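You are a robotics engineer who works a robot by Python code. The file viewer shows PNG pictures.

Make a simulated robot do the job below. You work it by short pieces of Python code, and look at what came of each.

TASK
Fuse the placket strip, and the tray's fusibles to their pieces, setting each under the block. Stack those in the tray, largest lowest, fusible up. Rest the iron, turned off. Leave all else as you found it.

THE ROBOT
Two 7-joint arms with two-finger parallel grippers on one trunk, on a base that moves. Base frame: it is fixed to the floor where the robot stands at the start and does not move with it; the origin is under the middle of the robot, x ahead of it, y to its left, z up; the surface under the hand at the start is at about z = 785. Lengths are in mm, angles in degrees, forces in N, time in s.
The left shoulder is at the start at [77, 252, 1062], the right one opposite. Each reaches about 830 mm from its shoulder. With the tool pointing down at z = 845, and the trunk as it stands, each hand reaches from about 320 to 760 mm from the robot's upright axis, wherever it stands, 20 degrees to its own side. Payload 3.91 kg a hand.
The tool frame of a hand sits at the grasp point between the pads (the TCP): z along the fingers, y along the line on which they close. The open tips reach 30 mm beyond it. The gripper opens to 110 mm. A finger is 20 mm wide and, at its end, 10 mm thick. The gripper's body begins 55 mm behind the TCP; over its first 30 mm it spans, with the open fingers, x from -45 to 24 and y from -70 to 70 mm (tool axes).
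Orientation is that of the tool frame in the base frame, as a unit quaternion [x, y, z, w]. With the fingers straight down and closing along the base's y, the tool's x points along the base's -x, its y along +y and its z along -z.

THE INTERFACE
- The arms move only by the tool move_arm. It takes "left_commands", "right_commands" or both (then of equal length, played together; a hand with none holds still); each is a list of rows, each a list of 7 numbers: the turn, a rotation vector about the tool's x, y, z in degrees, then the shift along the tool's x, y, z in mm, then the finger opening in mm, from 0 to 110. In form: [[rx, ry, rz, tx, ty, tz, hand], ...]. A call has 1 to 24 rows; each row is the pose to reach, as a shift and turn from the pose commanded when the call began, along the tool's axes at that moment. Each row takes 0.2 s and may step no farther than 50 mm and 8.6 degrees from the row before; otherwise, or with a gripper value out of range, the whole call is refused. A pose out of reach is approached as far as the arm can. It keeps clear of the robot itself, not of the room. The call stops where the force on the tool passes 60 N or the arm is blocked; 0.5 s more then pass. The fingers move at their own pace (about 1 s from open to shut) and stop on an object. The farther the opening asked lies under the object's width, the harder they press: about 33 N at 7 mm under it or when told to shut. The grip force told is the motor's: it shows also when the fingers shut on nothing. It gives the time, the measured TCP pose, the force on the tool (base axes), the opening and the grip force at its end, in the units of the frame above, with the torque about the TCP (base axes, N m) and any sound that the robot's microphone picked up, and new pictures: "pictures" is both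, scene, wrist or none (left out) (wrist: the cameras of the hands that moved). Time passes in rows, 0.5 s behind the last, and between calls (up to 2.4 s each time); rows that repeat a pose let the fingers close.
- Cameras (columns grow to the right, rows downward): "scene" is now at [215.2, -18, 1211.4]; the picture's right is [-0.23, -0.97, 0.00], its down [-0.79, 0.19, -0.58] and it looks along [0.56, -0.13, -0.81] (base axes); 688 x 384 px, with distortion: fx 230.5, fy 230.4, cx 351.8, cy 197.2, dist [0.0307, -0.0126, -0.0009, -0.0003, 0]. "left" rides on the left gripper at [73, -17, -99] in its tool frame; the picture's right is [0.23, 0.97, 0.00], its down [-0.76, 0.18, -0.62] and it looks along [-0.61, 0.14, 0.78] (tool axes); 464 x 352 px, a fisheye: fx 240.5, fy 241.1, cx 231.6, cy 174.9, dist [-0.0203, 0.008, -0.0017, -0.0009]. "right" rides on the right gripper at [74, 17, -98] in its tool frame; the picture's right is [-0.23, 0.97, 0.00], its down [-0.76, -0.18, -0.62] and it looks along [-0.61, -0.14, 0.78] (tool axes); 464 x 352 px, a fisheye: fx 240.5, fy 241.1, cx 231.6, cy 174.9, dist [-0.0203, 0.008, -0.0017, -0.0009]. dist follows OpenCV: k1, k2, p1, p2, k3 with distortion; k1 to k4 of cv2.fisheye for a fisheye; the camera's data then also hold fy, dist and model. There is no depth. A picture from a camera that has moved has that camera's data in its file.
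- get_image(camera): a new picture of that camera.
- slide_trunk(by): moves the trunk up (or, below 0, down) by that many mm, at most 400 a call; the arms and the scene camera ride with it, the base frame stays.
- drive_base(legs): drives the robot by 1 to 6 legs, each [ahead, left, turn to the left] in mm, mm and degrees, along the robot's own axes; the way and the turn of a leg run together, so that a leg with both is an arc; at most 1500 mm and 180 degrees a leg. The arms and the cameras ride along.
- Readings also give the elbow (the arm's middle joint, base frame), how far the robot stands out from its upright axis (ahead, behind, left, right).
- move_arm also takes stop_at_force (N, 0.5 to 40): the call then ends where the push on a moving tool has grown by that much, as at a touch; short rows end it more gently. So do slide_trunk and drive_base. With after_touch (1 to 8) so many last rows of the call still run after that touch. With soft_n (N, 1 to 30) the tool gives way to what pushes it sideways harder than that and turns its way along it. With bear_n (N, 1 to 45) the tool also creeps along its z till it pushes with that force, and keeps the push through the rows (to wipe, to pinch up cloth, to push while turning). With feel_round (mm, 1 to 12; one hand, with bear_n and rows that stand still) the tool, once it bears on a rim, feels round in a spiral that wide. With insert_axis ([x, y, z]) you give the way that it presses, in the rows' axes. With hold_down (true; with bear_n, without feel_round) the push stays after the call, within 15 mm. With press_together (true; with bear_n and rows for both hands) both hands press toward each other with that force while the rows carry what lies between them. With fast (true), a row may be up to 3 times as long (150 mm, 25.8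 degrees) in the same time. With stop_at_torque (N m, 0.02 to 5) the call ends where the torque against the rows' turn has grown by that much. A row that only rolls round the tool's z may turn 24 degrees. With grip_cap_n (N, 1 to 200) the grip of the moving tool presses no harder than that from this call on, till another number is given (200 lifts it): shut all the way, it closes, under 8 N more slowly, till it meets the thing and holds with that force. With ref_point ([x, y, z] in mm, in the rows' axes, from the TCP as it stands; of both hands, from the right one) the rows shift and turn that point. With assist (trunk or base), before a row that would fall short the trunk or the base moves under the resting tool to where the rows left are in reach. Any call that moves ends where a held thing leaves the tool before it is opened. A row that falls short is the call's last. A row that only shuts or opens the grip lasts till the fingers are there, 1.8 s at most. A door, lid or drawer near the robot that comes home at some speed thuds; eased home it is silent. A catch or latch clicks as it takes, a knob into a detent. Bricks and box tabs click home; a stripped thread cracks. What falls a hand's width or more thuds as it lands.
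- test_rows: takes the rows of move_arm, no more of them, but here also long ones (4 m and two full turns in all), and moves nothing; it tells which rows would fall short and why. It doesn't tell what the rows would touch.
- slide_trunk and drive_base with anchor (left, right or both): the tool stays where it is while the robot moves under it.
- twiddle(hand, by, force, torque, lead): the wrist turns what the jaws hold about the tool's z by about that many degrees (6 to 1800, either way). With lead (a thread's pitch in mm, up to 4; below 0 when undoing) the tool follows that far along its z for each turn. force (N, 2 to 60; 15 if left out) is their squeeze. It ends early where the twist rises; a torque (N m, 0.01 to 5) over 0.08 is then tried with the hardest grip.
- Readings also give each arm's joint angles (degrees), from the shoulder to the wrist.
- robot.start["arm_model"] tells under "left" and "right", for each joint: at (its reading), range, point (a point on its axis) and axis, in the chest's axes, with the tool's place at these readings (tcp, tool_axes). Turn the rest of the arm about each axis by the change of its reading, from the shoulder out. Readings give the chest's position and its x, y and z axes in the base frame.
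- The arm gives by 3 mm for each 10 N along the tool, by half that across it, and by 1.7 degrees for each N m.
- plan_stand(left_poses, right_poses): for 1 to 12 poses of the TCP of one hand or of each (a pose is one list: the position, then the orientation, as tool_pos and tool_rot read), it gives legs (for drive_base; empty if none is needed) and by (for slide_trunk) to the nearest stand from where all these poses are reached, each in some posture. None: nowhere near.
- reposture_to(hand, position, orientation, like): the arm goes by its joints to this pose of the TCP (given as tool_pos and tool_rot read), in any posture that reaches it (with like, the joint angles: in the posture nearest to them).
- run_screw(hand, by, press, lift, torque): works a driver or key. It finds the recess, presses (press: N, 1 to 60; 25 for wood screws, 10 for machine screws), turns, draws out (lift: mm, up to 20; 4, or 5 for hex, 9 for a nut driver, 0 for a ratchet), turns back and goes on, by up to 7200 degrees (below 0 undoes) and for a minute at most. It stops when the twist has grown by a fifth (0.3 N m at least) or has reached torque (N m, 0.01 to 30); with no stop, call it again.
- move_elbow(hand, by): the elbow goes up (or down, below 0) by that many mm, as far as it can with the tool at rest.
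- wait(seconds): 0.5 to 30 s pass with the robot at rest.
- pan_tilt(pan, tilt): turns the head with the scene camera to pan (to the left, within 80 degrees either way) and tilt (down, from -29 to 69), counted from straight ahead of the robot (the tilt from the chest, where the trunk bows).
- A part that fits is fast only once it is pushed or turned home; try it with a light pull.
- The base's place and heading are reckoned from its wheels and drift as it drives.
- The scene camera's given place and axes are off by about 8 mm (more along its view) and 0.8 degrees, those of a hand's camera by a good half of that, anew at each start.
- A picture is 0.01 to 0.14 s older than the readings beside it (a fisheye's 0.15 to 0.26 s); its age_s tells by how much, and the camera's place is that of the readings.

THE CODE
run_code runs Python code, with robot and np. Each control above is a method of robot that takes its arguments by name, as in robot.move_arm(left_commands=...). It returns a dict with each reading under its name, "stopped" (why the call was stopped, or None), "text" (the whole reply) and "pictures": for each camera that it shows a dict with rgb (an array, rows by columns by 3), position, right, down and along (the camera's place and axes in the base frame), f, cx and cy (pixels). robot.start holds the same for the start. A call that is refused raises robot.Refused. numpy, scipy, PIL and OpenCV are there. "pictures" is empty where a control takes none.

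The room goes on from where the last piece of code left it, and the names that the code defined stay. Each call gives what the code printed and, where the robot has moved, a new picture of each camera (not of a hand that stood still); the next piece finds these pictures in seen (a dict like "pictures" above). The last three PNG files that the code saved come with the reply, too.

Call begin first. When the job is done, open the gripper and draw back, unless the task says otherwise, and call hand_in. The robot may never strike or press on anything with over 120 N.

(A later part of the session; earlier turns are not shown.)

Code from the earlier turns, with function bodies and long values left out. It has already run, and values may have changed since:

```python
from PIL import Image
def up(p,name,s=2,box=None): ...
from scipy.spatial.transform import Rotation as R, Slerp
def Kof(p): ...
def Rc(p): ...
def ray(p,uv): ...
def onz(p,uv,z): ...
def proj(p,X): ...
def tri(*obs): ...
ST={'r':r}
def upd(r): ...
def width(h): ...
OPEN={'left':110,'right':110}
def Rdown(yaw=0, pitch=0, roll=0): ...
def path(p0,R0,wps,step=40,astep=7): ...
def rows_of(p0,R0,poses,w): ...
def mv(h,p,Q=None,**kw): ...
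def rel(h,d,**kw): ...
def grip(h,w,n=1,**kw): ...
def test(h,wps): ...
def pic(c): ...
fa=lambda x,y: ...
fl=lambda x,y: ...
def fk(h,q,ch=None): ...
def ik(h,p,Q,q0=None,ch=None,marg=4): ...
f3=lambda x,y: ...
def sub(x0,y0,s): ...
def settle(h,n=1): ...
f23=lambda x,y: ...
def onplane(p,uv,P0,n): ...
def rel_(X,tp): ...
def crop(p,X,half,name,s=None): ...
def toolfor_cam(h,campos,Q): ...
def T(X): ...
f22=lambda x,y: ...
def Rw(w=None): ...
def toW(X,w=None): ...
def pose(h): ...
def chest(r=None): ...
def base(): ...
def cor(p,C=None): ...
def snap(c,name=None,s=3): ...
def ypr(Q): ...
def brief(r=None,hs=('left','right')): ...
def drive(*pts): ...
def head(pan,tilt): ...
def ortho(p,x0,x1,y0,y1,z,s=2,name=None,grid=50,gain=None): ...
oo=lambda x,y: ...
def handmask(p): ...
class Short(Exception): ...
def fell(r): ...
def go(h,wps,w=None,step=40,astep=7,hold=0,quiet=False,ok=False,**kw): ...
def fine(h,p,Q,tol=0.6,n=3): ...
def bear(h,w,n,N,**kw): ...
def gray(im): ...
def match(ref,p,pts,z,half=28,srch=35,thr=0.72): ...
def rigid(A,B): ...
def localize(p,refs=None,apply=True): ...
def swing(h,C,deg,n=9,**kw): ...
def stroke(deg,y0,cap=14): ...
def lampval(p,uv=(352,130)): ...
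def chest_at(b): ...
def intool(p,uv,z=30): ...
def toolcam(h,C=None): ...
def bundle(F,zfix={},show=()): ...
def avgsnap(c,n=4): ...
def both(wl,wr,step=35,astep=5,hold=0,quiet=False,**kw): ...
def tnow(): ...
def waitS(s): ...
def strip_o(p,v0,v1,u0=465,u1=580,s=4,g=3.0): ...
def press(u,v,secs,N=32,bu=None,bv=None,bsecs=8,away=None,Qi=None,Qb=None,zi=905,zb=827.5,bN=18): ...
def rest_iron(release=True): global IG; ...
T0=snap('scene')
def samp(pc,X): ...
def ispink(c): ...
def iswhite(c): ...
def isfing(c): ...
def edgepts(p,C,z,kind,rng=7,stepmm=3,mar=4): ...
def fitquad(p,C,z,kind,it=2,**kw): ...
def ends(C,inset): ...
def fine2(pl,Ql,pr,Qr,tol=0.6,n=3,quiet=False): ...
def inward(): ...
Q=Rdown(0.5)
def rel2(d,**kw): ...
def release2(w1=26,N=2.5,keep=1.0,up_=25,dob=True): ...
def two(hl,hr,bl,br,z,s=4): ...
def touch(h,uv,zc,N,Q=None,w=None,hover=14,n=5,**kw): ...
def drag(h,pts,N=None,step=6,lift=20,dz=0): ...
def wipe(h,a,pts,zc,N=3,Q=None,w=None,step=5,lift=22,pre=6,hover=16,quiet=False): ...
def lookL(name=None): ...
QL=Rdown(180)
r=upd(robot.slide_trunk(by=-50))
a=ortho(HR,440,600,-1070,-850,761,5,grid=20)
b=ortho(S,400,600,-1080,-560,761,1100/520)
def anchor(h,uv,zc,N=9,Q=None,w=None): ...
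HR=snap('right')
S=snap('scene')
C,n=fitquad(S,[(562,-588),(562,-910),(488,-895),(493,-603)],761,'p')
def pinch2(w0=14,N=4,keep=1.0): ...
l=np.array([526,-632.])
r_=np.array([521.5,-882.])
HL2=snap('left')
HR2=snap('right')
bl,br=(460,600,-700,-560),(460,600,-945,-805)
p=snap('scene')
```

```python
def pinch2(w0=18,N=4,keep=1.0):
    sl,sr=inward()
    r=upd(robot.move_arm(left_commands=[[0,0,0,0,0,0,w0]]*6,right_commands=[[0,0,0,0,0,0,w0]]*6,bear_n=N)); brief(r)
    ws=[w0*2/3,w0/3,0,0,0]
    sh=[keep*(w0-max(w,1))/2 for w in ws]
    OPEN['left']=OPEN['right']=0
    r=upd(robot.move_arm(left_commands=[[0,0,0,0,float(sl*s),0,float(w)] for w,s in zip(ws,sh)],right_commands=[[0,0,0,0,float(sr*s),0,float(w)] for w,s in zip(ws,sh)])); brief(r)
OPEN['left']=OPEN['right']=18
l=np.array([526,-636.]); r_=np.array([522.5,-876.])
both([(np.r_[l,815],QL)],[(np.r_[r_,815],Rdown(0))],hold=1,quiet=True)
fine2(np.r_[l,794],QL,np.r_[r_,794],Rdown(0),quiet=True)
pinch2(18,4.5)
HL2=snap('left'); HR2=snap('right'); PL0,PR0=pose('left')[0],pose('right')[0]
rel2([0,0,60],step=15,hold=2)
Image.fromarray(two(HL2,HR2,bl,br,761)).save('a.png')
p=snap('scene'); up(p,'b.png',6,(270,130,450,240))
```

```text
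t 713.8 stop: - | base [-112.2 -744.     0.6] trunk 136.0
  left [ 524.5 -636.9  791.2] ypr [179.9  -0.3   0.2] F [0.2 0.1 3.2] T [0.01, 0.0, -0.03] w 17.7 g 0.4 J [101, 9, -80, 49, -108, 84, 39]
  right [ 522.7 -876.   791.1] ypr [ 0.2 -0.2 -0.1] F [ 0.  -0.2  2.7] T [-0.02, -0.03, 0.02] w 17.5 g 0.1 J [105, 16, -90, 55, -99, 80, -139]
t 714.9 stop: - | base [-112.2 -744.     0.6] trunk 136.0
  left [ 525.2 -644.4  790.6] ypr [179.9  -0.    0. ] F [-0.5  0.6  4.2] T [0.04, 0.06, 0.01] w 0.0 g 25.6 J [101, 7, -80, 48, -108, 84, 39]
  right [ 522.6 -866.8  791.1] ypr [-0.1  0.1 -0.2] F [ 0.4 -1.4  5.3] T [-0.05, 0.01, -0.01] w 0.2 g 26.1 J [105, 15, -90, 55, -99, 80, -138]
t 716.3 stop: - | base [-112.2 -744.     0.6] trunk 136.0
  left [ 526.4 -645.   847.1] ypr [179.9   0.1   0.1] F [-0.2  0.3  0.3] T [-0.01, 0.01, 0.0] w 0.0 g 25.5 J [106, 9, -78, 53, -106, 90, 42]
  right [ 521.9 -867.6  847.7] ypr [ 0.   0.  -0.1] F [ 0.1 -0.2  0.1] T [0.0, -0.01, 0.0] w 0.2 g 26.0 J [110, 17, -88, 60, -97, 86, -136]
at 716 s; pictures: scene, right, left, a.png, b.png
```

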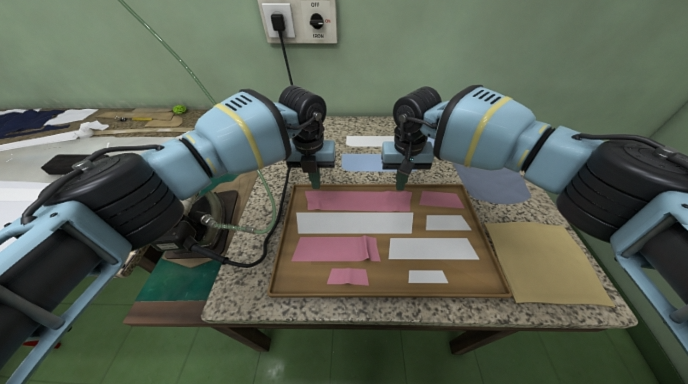

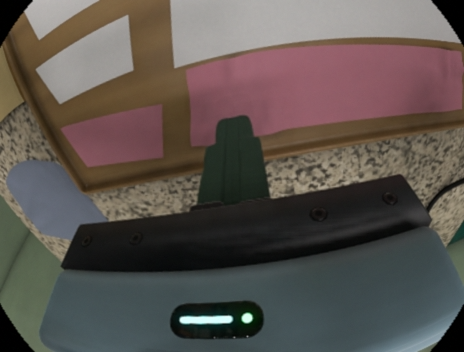

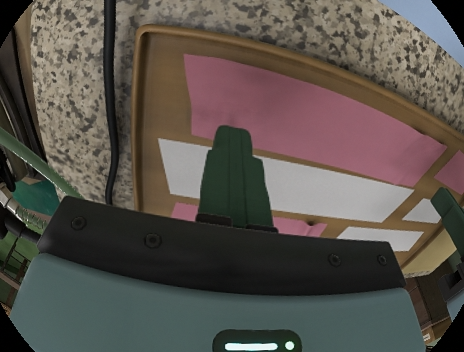

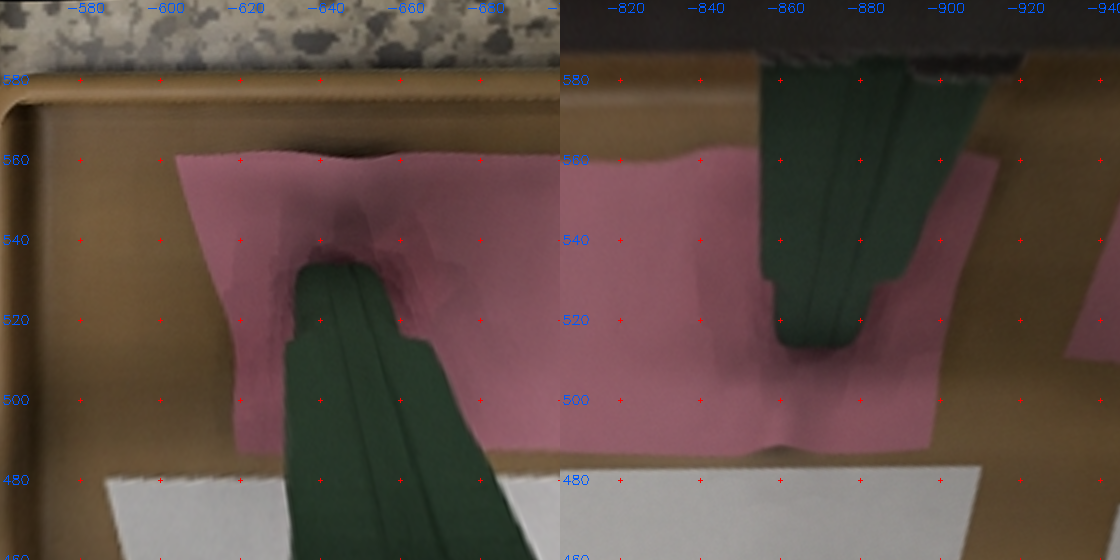

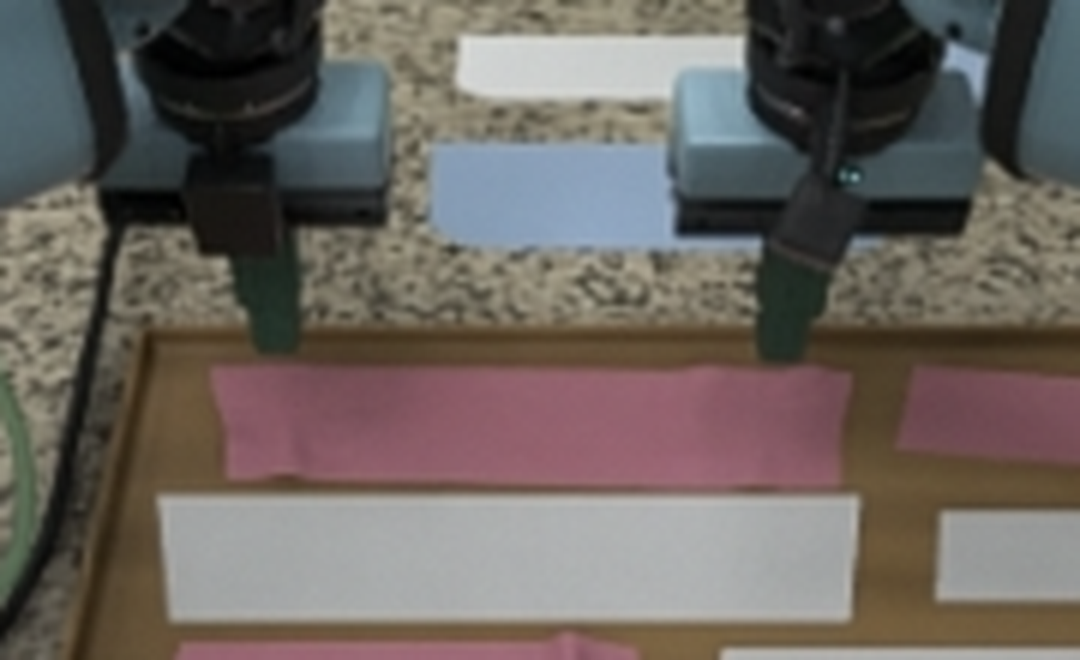

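```python
def pinch2(w0=26,N=4,keep=1.0):
    sl,sr=inward()
    r=upd(robot.move_arm(left_commands=[[0,0,0,0,0,0,w0]]*6,right_commands=[[0,0,0,0,0,0,w0]]*6,bear_n=N)); brief(r)
    ws=list(np.linspace(w0,0,7)[1:])+[0,0]
    sh=[keep*(w0-max(w,1.5))/2 for w in ws]
    OPEN['left']=OPEN['right']=0
    r=upd(robot.move_arm(left_commands=[[0,0,0,0,float(sl*s),0,float(w)] for w,s in zip(ws,sh)],right_commands=[[0,0,0,0,float(sr*s),0,float(w)] for w,s in zip(ws,sh)])); brief(r)
OPEN['left']=OPEN['right']=27
l=np.array([525,-640.]); r_=np.array([523,-870.])
both([(np.r_[l,815],QL)],[(np.r_[r_,815],Rdown(0))],hold=1,quiet=True)
fine2(np.r_[l,794],QL,np.r_[r_,794],Rdown(0),quiet=True)
pinch2(27,4.5)
HL2=snap('left'); HR2=snap('right'); PL0,PR0=pose('left')[0],pose('right')[0]
rel2([0,0,60],step=15,hold=2)
Image.fromarray(two(HL2,HR2,bl,br,761)).save('a.png')
p=snap('scene'); up(p,'b.png',6,(270,130,450,240))
```

```text
t 720.5 stop: - | base [-112.2 -744.     0.6] trunk 136.0
  left [ 526.3 -640.8  791.3] ypr [179.8  -0.5  -0.1] F [0.3 0.1 3.2] T [0.03, 0.03, -0.02] w 26.9 g 0.0 J [101, 8, -80, 49, -108, 84, 39]
  right [ 523.2 -870.8  792.6] ypr [-0.2  0.1  0.1] F [-0.1 -0.2  3.3] T [-0.04, 0.01, -0.02] w 27.2 g 0.1 J [105, 15, -89, 56, -99, 80, -138]
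t 722.2 stop: - | base [-112.2 -744.     0.6] trunk 136.0
  left [ 526.3 -653.1  791.2] ypr [-180.    -0.7   -0.1] F [-0.3  1.7  6. ] T [0.06, 0.01, 0.01] w 2.0 g 5.9 J [102, 6, -80, 47, -108, 84, 40]
  right [ 521.8 -859.   790.6] ypr [ 0.3  0.  -0.1] F [-0.3 -1.2  3.6] T [-0.02, 0.03, 0.0] w 3.3 g 3.9 J [105, 13, -90, 54, -99, 80, -138]
t 723.5 stop: - | base [-112.2 -744.     0.6] trunk 136.0
  left [ 527.4 -654.5  848.1] ypr [-179.8   -0.2   -0. ] F [-0.1 -0.   0.3] T [0.02, 0.01, -0.03] w 2.0 g 6.6 J [106, 8, -78, 52, -106, 90, 42]
  right [ 523.3 -858.1  850.1] ypr [ 0.4 -0.1 -0.1] F [-0.4 -0.3  0. ] T [-0.03, 0.02, 0.04] w 1.5 g 32.6 J [110, 15, -88, 59, -97, 86, -136]
at 724 s; pictures: scene, right, left, a.png, b.png
```

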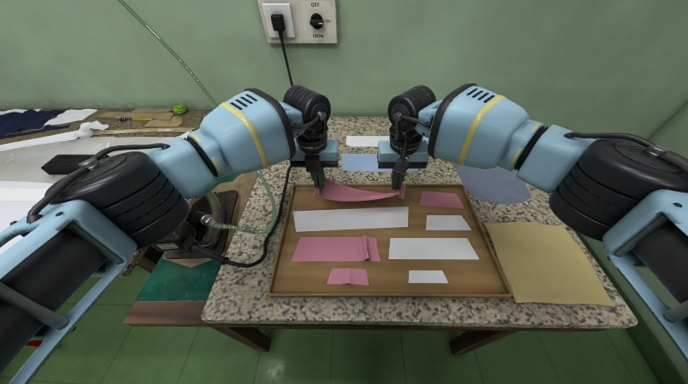

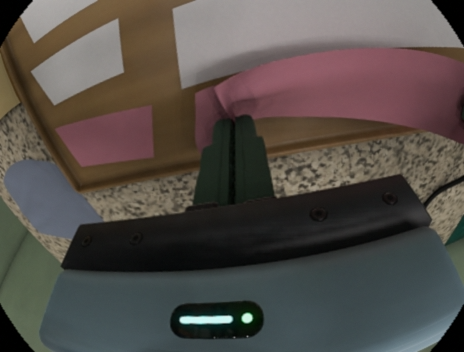

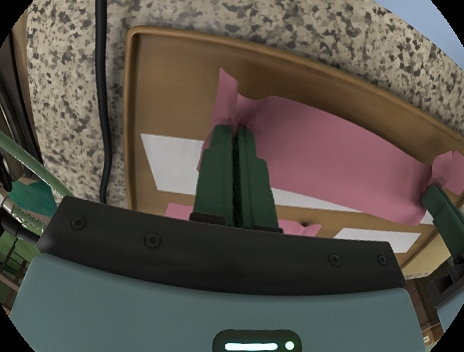

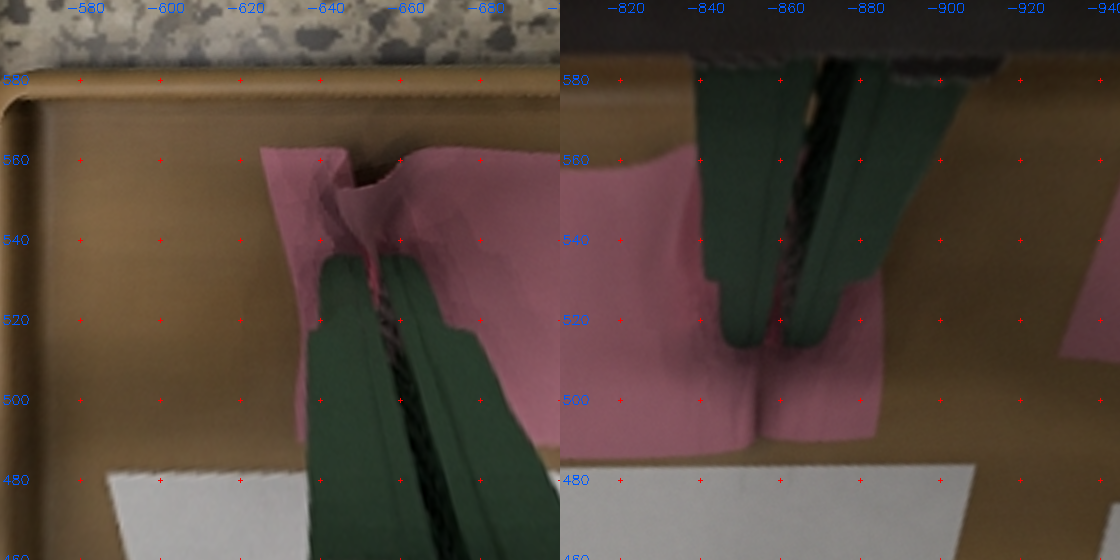

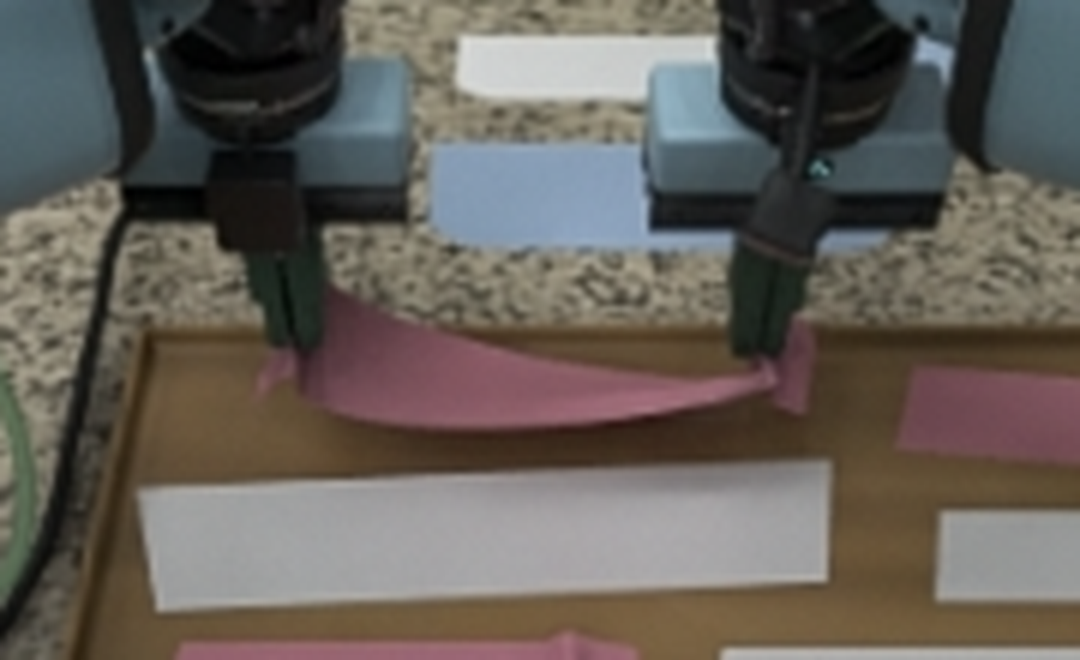

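```python
def pair2(c,ang,D,z,yl,yr):
    # centre c, ang = direction from right hand to left hand minus 90
    d=np.array([-np.sin(np.radians(ang)),np.cos(np.radians(ang))]); c=np.array(c,float)
    return (np.r_[c+d*D/2,z],Rdown(yl+ang)),(np.r_[c-d*D/2,z],Rdown(yr+ang))
def mv2(*specs,**kw):
    L=[pair2(*s) for s in specs]; return both([a for a,b in L],[b for a,b in L],**kw)
D=float(np.linalg.norm(PL0[:2]-PR0[:2])); print(D)
mv2(((500,-755),0,D,930,180,0),((320,-745),0,D,990,180,0),step=25,hold=1)
p=snap('scene','a.png',2)
```

```text
205.91580803813974
t 726.5 stop: - | base [-112.2 -744.     0.6] trunk 136.0
  left [ 319.8 -641.   991. ] ypr [-179.8   -0.2   -0. ] F [ 0.3 -0.8 -0.5] T [-0.01, 0.01, 0.03] w 2.0 g 5.7 J [119, 30, -79, 113, -85, 100, 83]
  right [ 319.5 -847.   988.7] ypr [-0.3 -0.1 -0. ] F [-0.6 -0.2 -0.1] T [0.0, 0.0, -0.01] w 1.5 g 32.9 J [119, 32, -80, 114, -85, 99, -96]
at 727 s; pictures: scene, right, left, a.png
```

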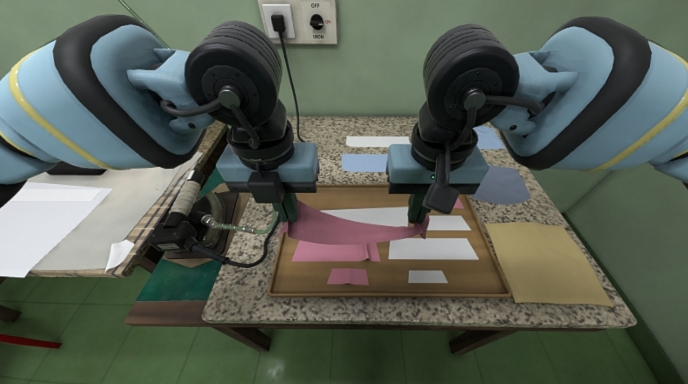

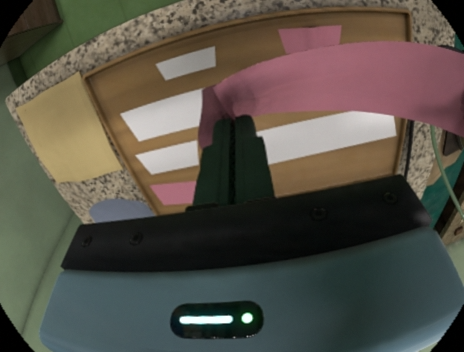

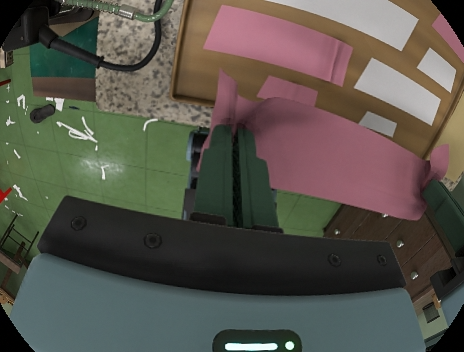

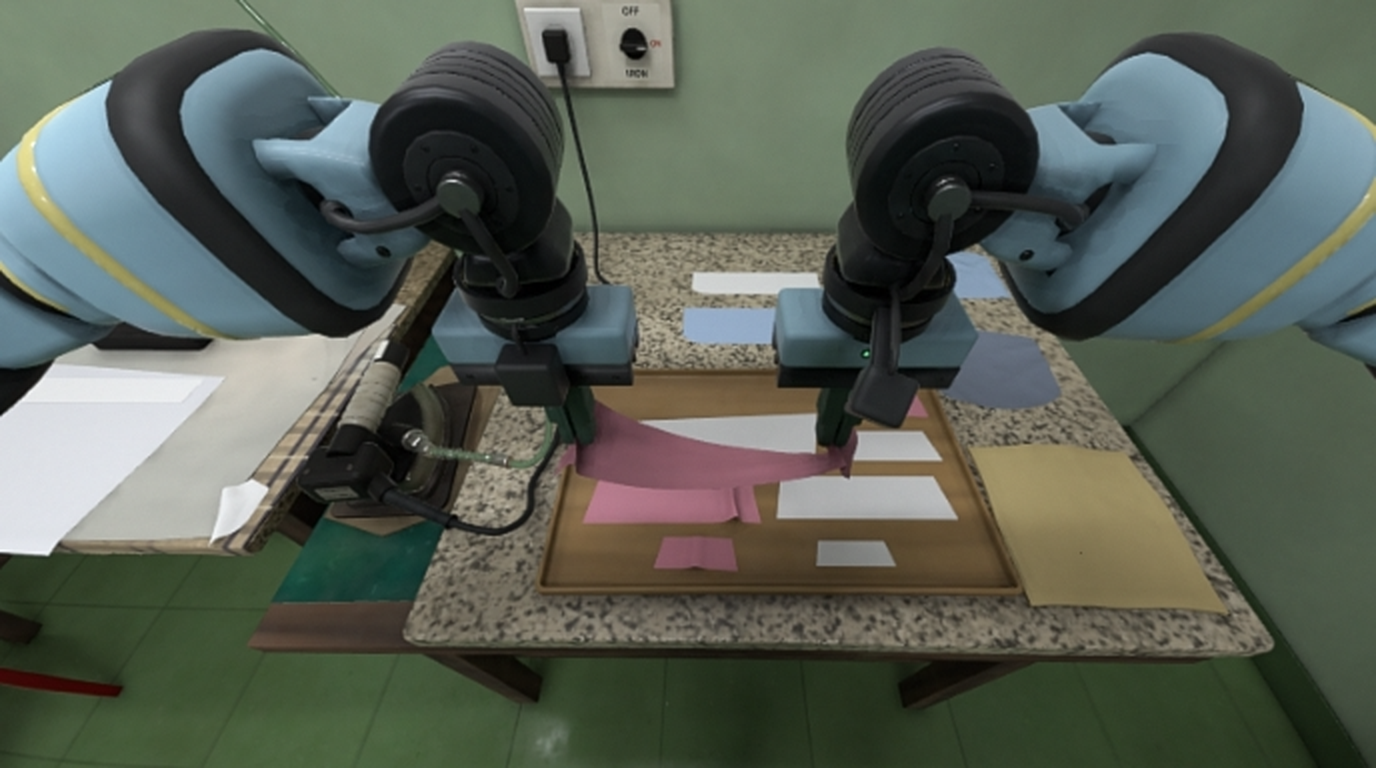

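```python
drive((-112,-140,0))
T2=snap('scene','a.png',2); localize(T2); print(base())
up(T0,'b.png',2); up(snap('left'),'c.png',2)
```

```text
t 732.3 stop: - | base [-108.7 -129.6   -0.1] trunk 134.0
  left [323.8 -32.1 990.6] ypr [179.7  -0.2  -0. ] F [ 0.2  0.  -0.3] T [0.02, 0.0, 0.0] w 2.0 g 5.7 J [119, 30, -79, 113, -85, 100, 83]
  right [ 323.6 -235.9  988.4] ypr [-0.4 -0.1 -0. ] F [-0.7 -0.5  0.5] T [0.02, 0.01, -0.01] w 1.5 g 32.4 J [119, 32, -80, 114, -85, 99, -97]
localize: 58/71, rms 1.2, turn -0.49, shift [ -3.1 -13.6] at [ 569.1 -356.6]
[-109.8 -137.4   -0.6]
at 732 s; pictures: scene, right, left, a.png, b.png, c.png
```

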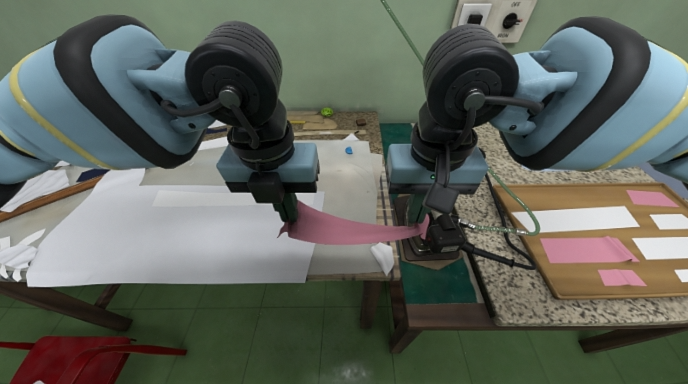

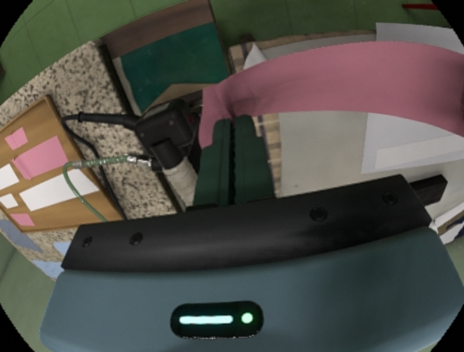

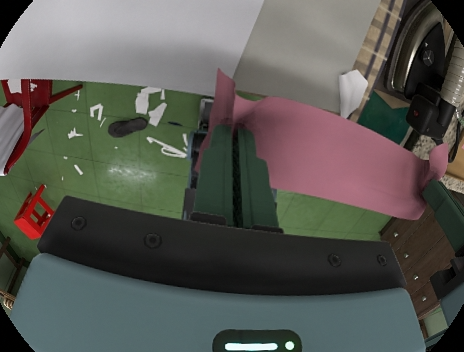

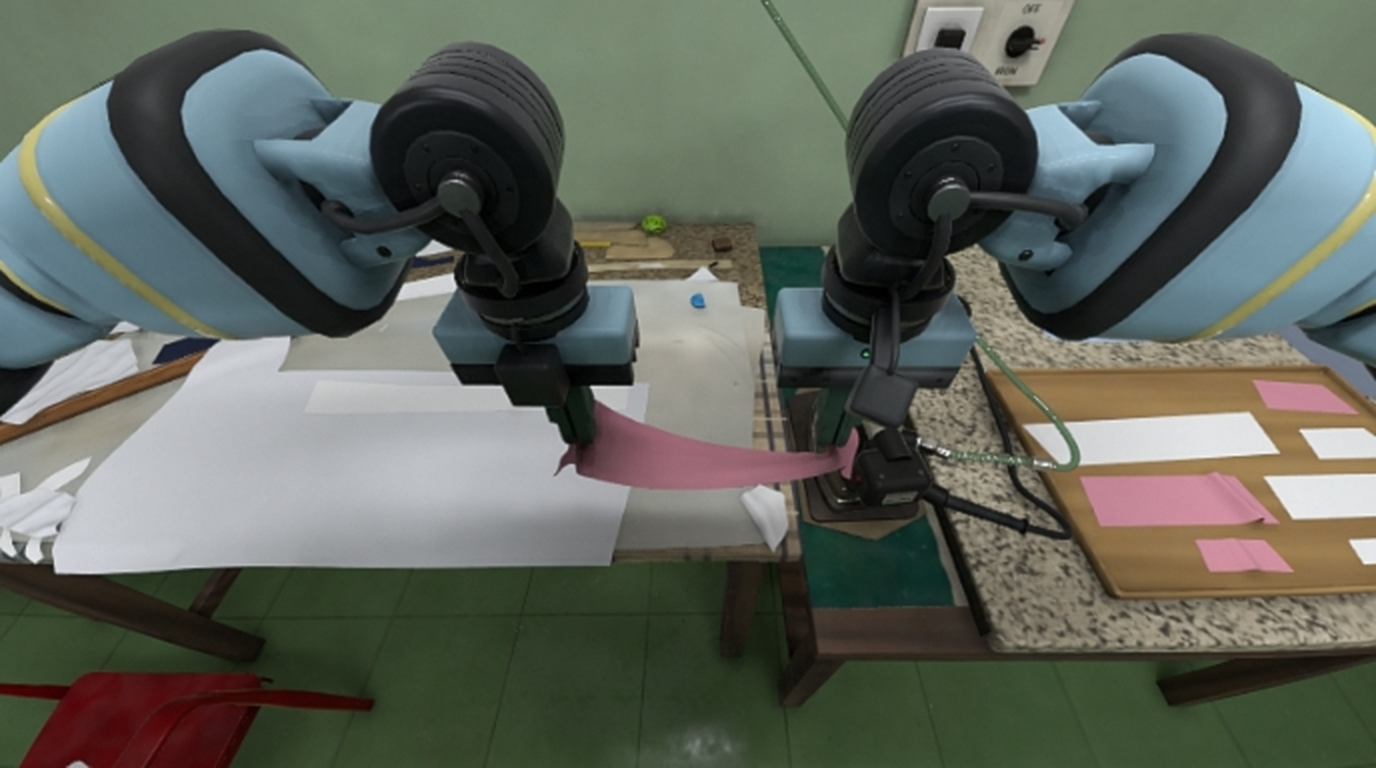

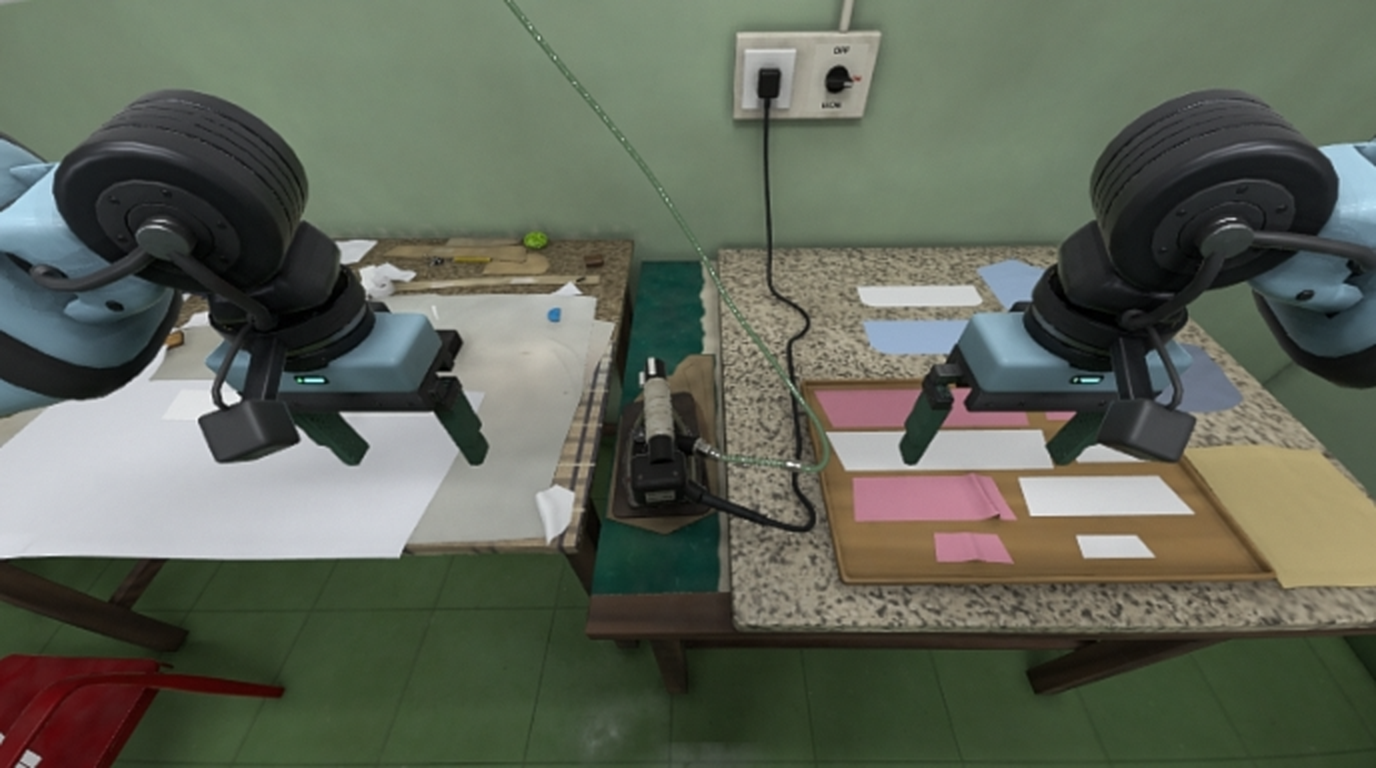

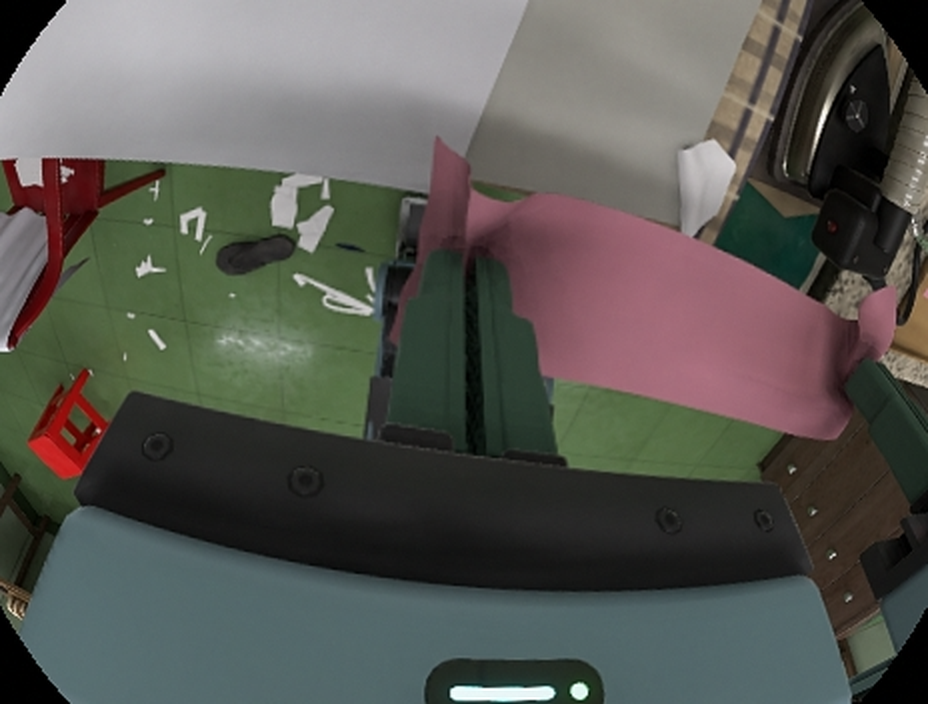

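```python
print('bench corner',tri((cor(T2),np.array([818,655])/2),(cor(T0),np.array([587,634])/2)))
print('bench leg foot',onz(cor(T2),np.array([790,706])/2,0),onz(cor(T0),np.array([678,692])/2,0))
print('table leg foot',onz(cor(T2),np.array([731,655])/2,0))
print('chair leg',onz(cor(T2),np.array([372,706])/2,0))
print(ST['r']['stands out'], ST['r'].get('chest_pos'), [k for k in ST['r'] if 'chest' in k])
```

```text
bench corner (array([ 212.6, -264.9,  718.8]), [0.9, 0.9])
bench leg foot [ 257.6 -340.4    0. ] [ 260.6 -340.2    0. ]
table leg foot [ 360.3 -210.3    0. ]
chair leg [264.8 610.4   0. ]
[535.0, 298.0, 459.0, 470.0] None ['chest position', 'chest axes']
at 732 s; pictures: none, as the robot has not moved
```

```python
print(ST['r']['chest position'],ST['r']['chest axes'])
for b in [(-70,-140),(-70,-100),(-40,-40),(-20,0)]:
    ch=chest_at(b); print(b)
    for h,p,y in [('left',(640,-150,817),90),('left',(600,-125,817),90),('left',(480,-125,817),90),('right',(320,-100,817),-90),('right',(380,-125,817),-90),('right',(470,-125,817),-90),('right',(385,-125,905),-180),('right',(590,-125,905),-180),('left',(590,-125,823),0),('left',(385,-125,823),0)]:
        q0=np.array(ST['r'][h+'_joint angles'],float); q0[6]=(-115+y) if h=='left' else -128-y
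        q,e=ik(h,np.array(p,float),Rdown(y),q0,ch); print('   ',h,p,y,np.round(q).astype(int).tolist(),e)
```

```text
[-107.6, -100.3, 1126.2] [[0.853, -0.2111, -0.4773], [0.2401, 0.9708, -0.0002], [0.4633, -0.1144, 0.8788]]
(-70, -140)
    left (640, -150, 817) 90 [108, -16, -90, 11, -96, 74, -62] 45.3
    left (600, -125, 817) 90 [108, -16, -89, 11, -96, 79, -63] 9.7
    left (480, -125, 817) 90 [106, 10, -91, 74, -101, 84, -25] 0.0
    right (320, -100, 817) -90 [101, 8, -92, 102, -108, 90, 4] 0.0
    right (380, -125, 817) -90 [103, 11, -91, 94, -105, 87, -6] 0.0
    right (470, -125, 817) -90 [106, 5, -91, 71, -101, 84, -23] 0.0
    right (385, -125, 905) -180 [112, 11, -86, 96, -96, 93, 85] 0.0
    right (590, -125, 905) -180 [116, -19, -90, 11, -91, 87, 30] 6.8
    left (590, -125, 823) 0 [109, -16, -89, 11, -95, 81, -152] 1.7
    left (385, -125, 823) 0 [104, 16, -91, 98, -104, 87, -97] 0.0
(-70, -100)
    left (640, -150, 817) 90 [108, -19, -90, 11, -96, 72, -59] 57.8
    left (600, -125, 817) 90 [108, -19, -89, 11, -96, 78, -60] 21.7
    left (480, -125, 817) 90 [106, 3, -91, 67, -101, 84, -25] 0.0
    right (320, -100, 817) -90 [101, 15, -91, 108, -108, 90, 3] 0.0
    right (380, -125, 817) -90 [103, 17, -90, 100, -106, 88, -8] 0.0
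    right (470, -125, 817) -90 [106, 12, -90, 78, -102, 85, -24] 0.0
    right (385, -125, 905) -180 [112, 18, -86, 102, -96, 93, 83] 0.0
    right (590, -125, 905) -180 [116, -8, -88, 27, -94, 89, 35] 0.0
    left (590, -125, 823) 0 [108, -19, -90, 11, -95, 79, -149] 13.9
    left (385, -125, 823) 0 [105, 10, -91, 92, -104, 87, -96] 0.0
(-40, -40)
    left (640, -150, 817) 90 [108, -19, -90, 21, -98, 72, -49] 61.5
    left (600, -125, 817) 90 [107, -19, -90, 22, -98, 78, -48] 25.2
    left (480, -125, 817) 90 [106, -5, -92, 64, -101, 84, -20] 0.0
    right (320, -100, 817) -90 [99, 25, -91, 121, -110, 91, 5] 0.0
    right (380, -125, 817) -90 [101, 29, -90, 112, -107, 88, -6] 0.0
    right (470, -125, 817) -90 [104, 24, -90, 92, -103, 85, -21] 0.0
    right (385, -125, 905) -180 [111, 29, -85, 115, -96, 94, 85] 0.0
    right (590, -125, 905) -180 [115, 11, -87, 58, -95, 90, 47] 0.0
    left (590, -125, 823) 0 [108, -19, -90, 23, -97, 79, -137] 18.2
    left (385, -125, 823) 0 [104, 0, -92, 88, -104, 88, -91] 0.0
(-20, 0)
    left (640, -150, 817) 90 [107, -19, -90, 28, -99, 72, -42] 68.9
    left (600, -125, 817) 90 [107, -19, -90, 29, -99, 77, -41] 33.0
    left (480, -125, 817) 90 [106, -11, -92, 61, -101, 84, -17] 0.0
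    right (320, -100, 817) -90 [97, 33, -91, 129, -112, 92, 5] 0.0
    right (380, -125, 817) -90 [100, 36, -90, 120, -108, 88, -7] 0.0
    right (470, -125, 817) -90 [103, 31, -89, 100, -104, 85, -21] 0.0
    right (385, -125, 905) -180 [110, 37, -85, 122, -96, 94, 85] 0.0
    right (590, -125, 905) -180 [114, 20, -86, 70, -95, 91, 50] 0.0
    left (590, -125, 823) 0 [107, -19, -90, 30, -99, 79, -130] 26.7
    left (385, -125, 823) 0 [104, -7, -93, 84, -104, 87, -88] 0.0
at 732 s; pictures: none, as the robot has not moved
```

```python
head(0,69); T3=snap('scene'); up(T3,'a.png',2)
ortho(T3,-300,450,-550,250,100,1.3,'b.png',grid=100)
head(0,50)
```

```text
at 735 s; pictures: scene, a.png, b.png
```

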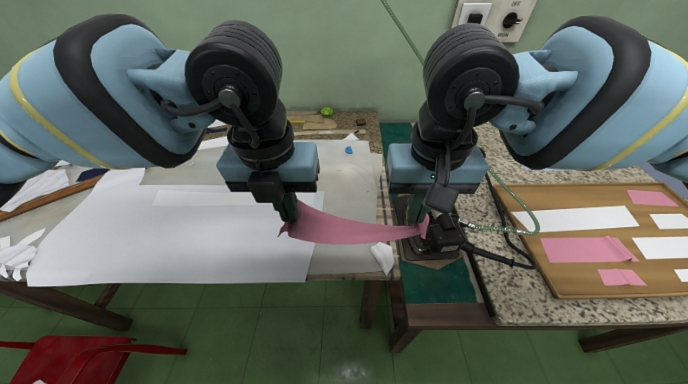

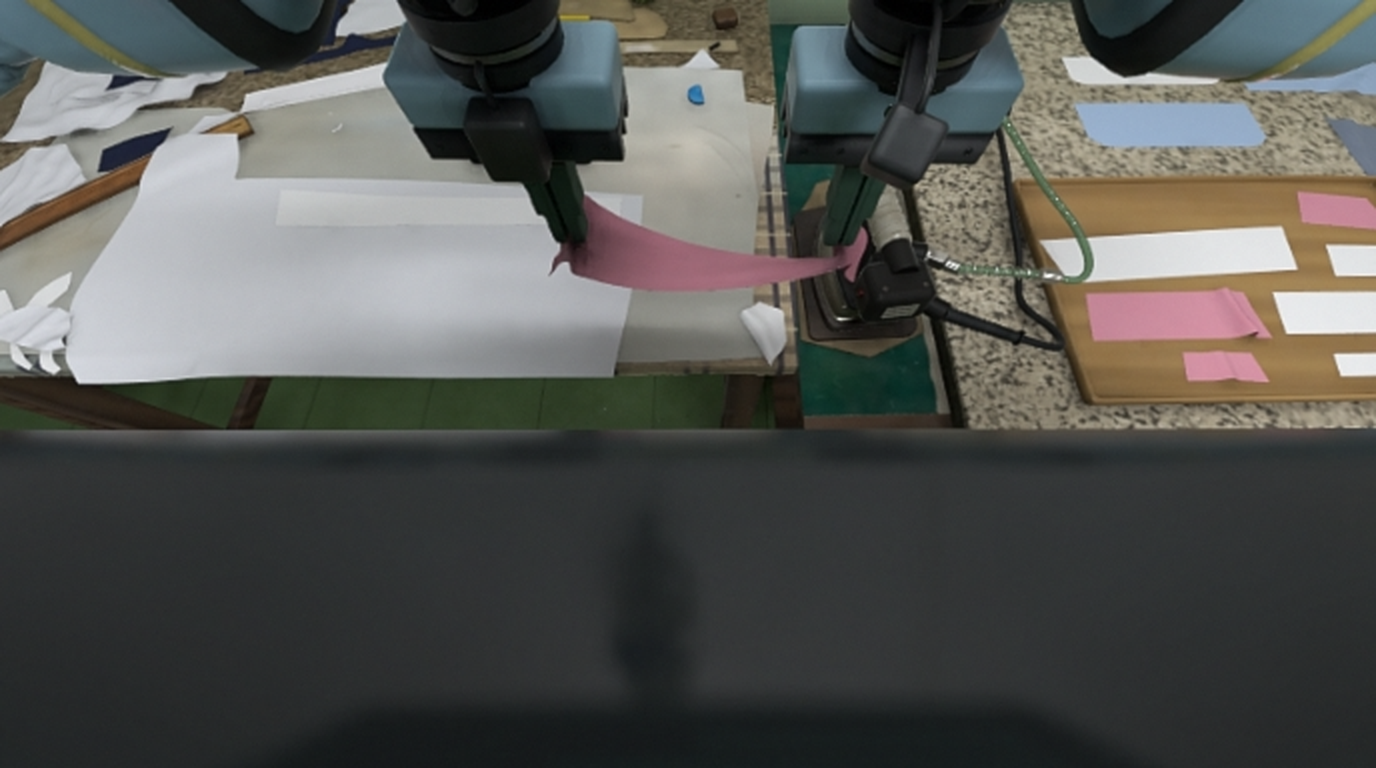

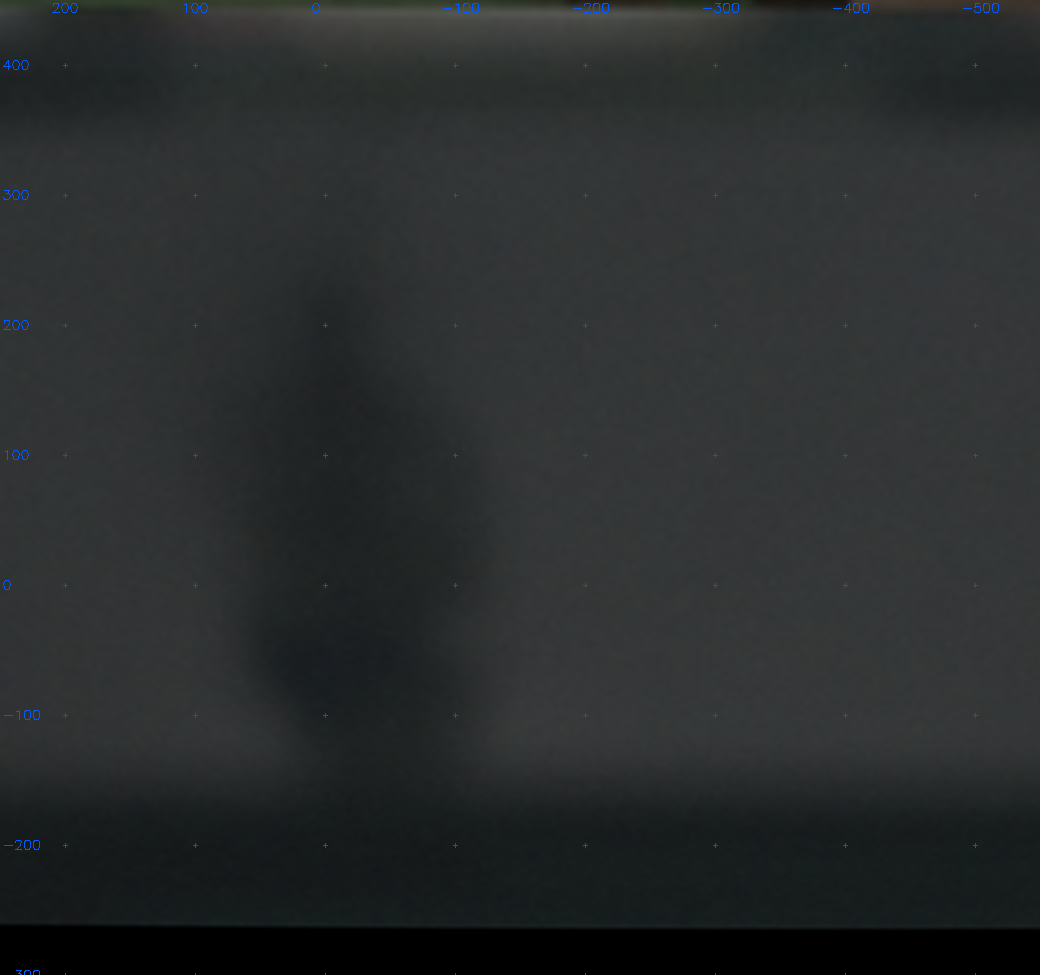

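```python
def chest_at3(b):
    c,C=chest(); b0=base(); Rz=R.from_euler('z',b[2]-b0[2],degrees=True)
    return Rz.apply(c-np.r_[b0[:2],0])+np.array([b[0],b[1],0]),(Rz*C if isinstance(C,R) else Rz.as_matrix()@C)
def clear(b):
    M=R.from_euler('z',-b[2],degrees=True); o=[]
    for q in [(236,-318),(236,-362),(338,-188),(338,-232)]:
        x,y,_=M.apply([q[0]-b[0],q[1]-b[1],0]); o.append(max(x-300,abs(y)-270))
    return round(min(o)),round(np.hypot(213-b[0],-265-b[1]))
need=[('left',(630,-150,817),90),('left',(590,-125,823),0),('left',(385,-125,823),0),('right',(315,-100,817),-90),('right',(470,-125,817),-90),('right',(385,-125,905),-180),('right',(575,-125,905),-180),('right',(438,-348,853),-174),('left',(627,80,822),90)]
for b in [(-40,-60,-15),(-30,-40,-15),(-20,-30,-20),(0,0,-20),(-10,-20,-25),(0,-20,-20),(10,0,-25),(-30,-80,-20)]:
    ch=chest_at3(b); out=[]
    for h,p,y in need:
        q0=np.array(ST['r'][h+'_joint angles'],float); q0[6]=(-115+y-b[2]) if h=='left' else -128-y+b[2]
        q,e=ik(h,np.array(p,float),Rdown(y),q0,ch); out.append((int(q[3]),int(q[1]),e))
    print(b,clear(b),out)
```

```text
(-40, -60, -15) (33, 326) [(27, -2, 0.0), (58, 12, 0.0), (107, 21, 0.0), (106, 5, 0.0), (71, 0, 0.0), (97, 6, 0.0), (27, -18, 6.5), (93, 33, 0.0), (71, 39, 0.0)]
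(-30, -40, -15) (29, 331) [(24, -5, 0.0), (57, 10, 0.0), (105, 18, 0.0), (110, 9, 0.0), (76, 3, 0.0), (102, 10, 0.0), (34, -14, 0.0), (95, 36, 0.0), (73, 38, 0.0)]
(-20, -30, -20) (39, 331) [(45, 8, 0.0), (67, 18, 0.0), (110, 22, 0.0), (109, 6, 0.0), (73, -1, 0.0), (100, 6, 0.0), (32, -18, 5.3), (91, 31, 0.0), (82, 47, 0.0)]
(0, 0, -20) (31, 340) [(45, 4, 0.0), (67, 14, 0.0), (107, 16, 0.0), (116, 12, 0.0), (82, 5, 0.0), (107, 12, 0.0), (46, -10, 0.0), (95, 36, 0.0), (86, 45, 0.0)]
(-10, -20, -25) (49, 331) [(58, 17, 0.0), (76, 26, 0.0), (114, 26, 0.0), (108, 3, 0.0), (70, -5, 0.0), (98, 2, 0.0), (38, -18, 18.9), (88, 25, 0.0), (90, 55, 0.0)]
(0, -20, -20) (24, 325) [(51, 9, 0.0), (71, 18, 0.0), (111, 20, 0.0), (114, 8, 0.0), (80, 2, 0.0), (105, 9, 0.0), (43, -13, 0.0), (96, 34, 0.0), (87, 47, 0.0)]
(10, 0, -25) (39, 334) [(60, 16, 0.0), (77, 23, 0.0), (113, 22, 0.0), (114, 7, 0.0), (79, 0, 0.0), (104, 7, 0.0), (39, -18, 0.0), (92, 30, 0.0), (94, 54, 0.0)]
(-30, -80, -20) (31, 305) [(55, 17, 0.0), (73, 26, 0.0), (117, 31, 0.0), (101, -2, 0.0), (64, -10, 0.0), (92, -1, 0.0), (39, -18, 31.0), (90, 24, 0.0), (82, 52, 0.0)]
at 735 s; pictures: none, as the robot has not moved
```

```python
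drive((-110,-10,-20),(-5,-10,-20))
T2=snap('scene'); localize(T2); print(base())
for h in('left','right'): print(pose(h)[0],ypr(pose(h)[1]))
c0=(pose('left')[0]+pose('right')[0])[:2]/2; a0=base()[2]
specs=[(c0+(np.array([474,-125])-c0)*t,a0+(-90-a0)*t,D,990-90*t,180,0) for t in np.linspace(0,1,11)[1:]]
mv2(*specs,hold=2)
p=snap('scene','a.png',2)
```

```text
t 738.7 stop: - | base [ -6.4  -9.8 -19.7] trunk 134.0
  left [436.2 -64.8 989.9] ypr [159.9  -0.3   0. ] F [-0.   0.1 -0.3] T [-0.02, 0.04, 0.04] w 2.0 g 6.2 J [119, 30, -79, 113, -85, 100, 83]
  right [ 366.2 -256.   987.2] ypr [-20.4  -0.1  -0.1] F [ 0.3  0.8 -0.8] T [-0.01, -0.01, 0.02] w 1.5 g 32.7 J [119, 32, -80, 114, -85, 99, -97]
localize: 50/64, rms 1.2, turn 0.02, shift [-0.9 -0.7] at [ 537.7 -130.2]
[ -7.4 -10.7 -19.7]
[435.2 -65.5 989.9] [159.9  -0.3   0. ]
[ 365.3 -256.8  987.2] [-20.4  -0.1  -0.1]
t 743.3 stop: - | base [ -7.  -10.7 -19.7] trunk 134.0
  left [ 576.8 -125.8  899.3] ypr [90.2  0.3  0. ] F [ 0.2  0.1 -0. ] T [-0.02, 0.01, -0.01] w 2.0 g 6.6 J [112, 18, -85, 74, -96, 91, -14]
  right [ 370.  -125.5  900.6] ypr [-90.   -0.1   0.1] F [-0.1  0.1 -0.3] T [-0.01, -0.01, 0.01] w 1.5 g 32.9 J [112, 12, -88, 108, -96, 93, -13]
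at 743 s; pictures: scene, right, left, a.png
```

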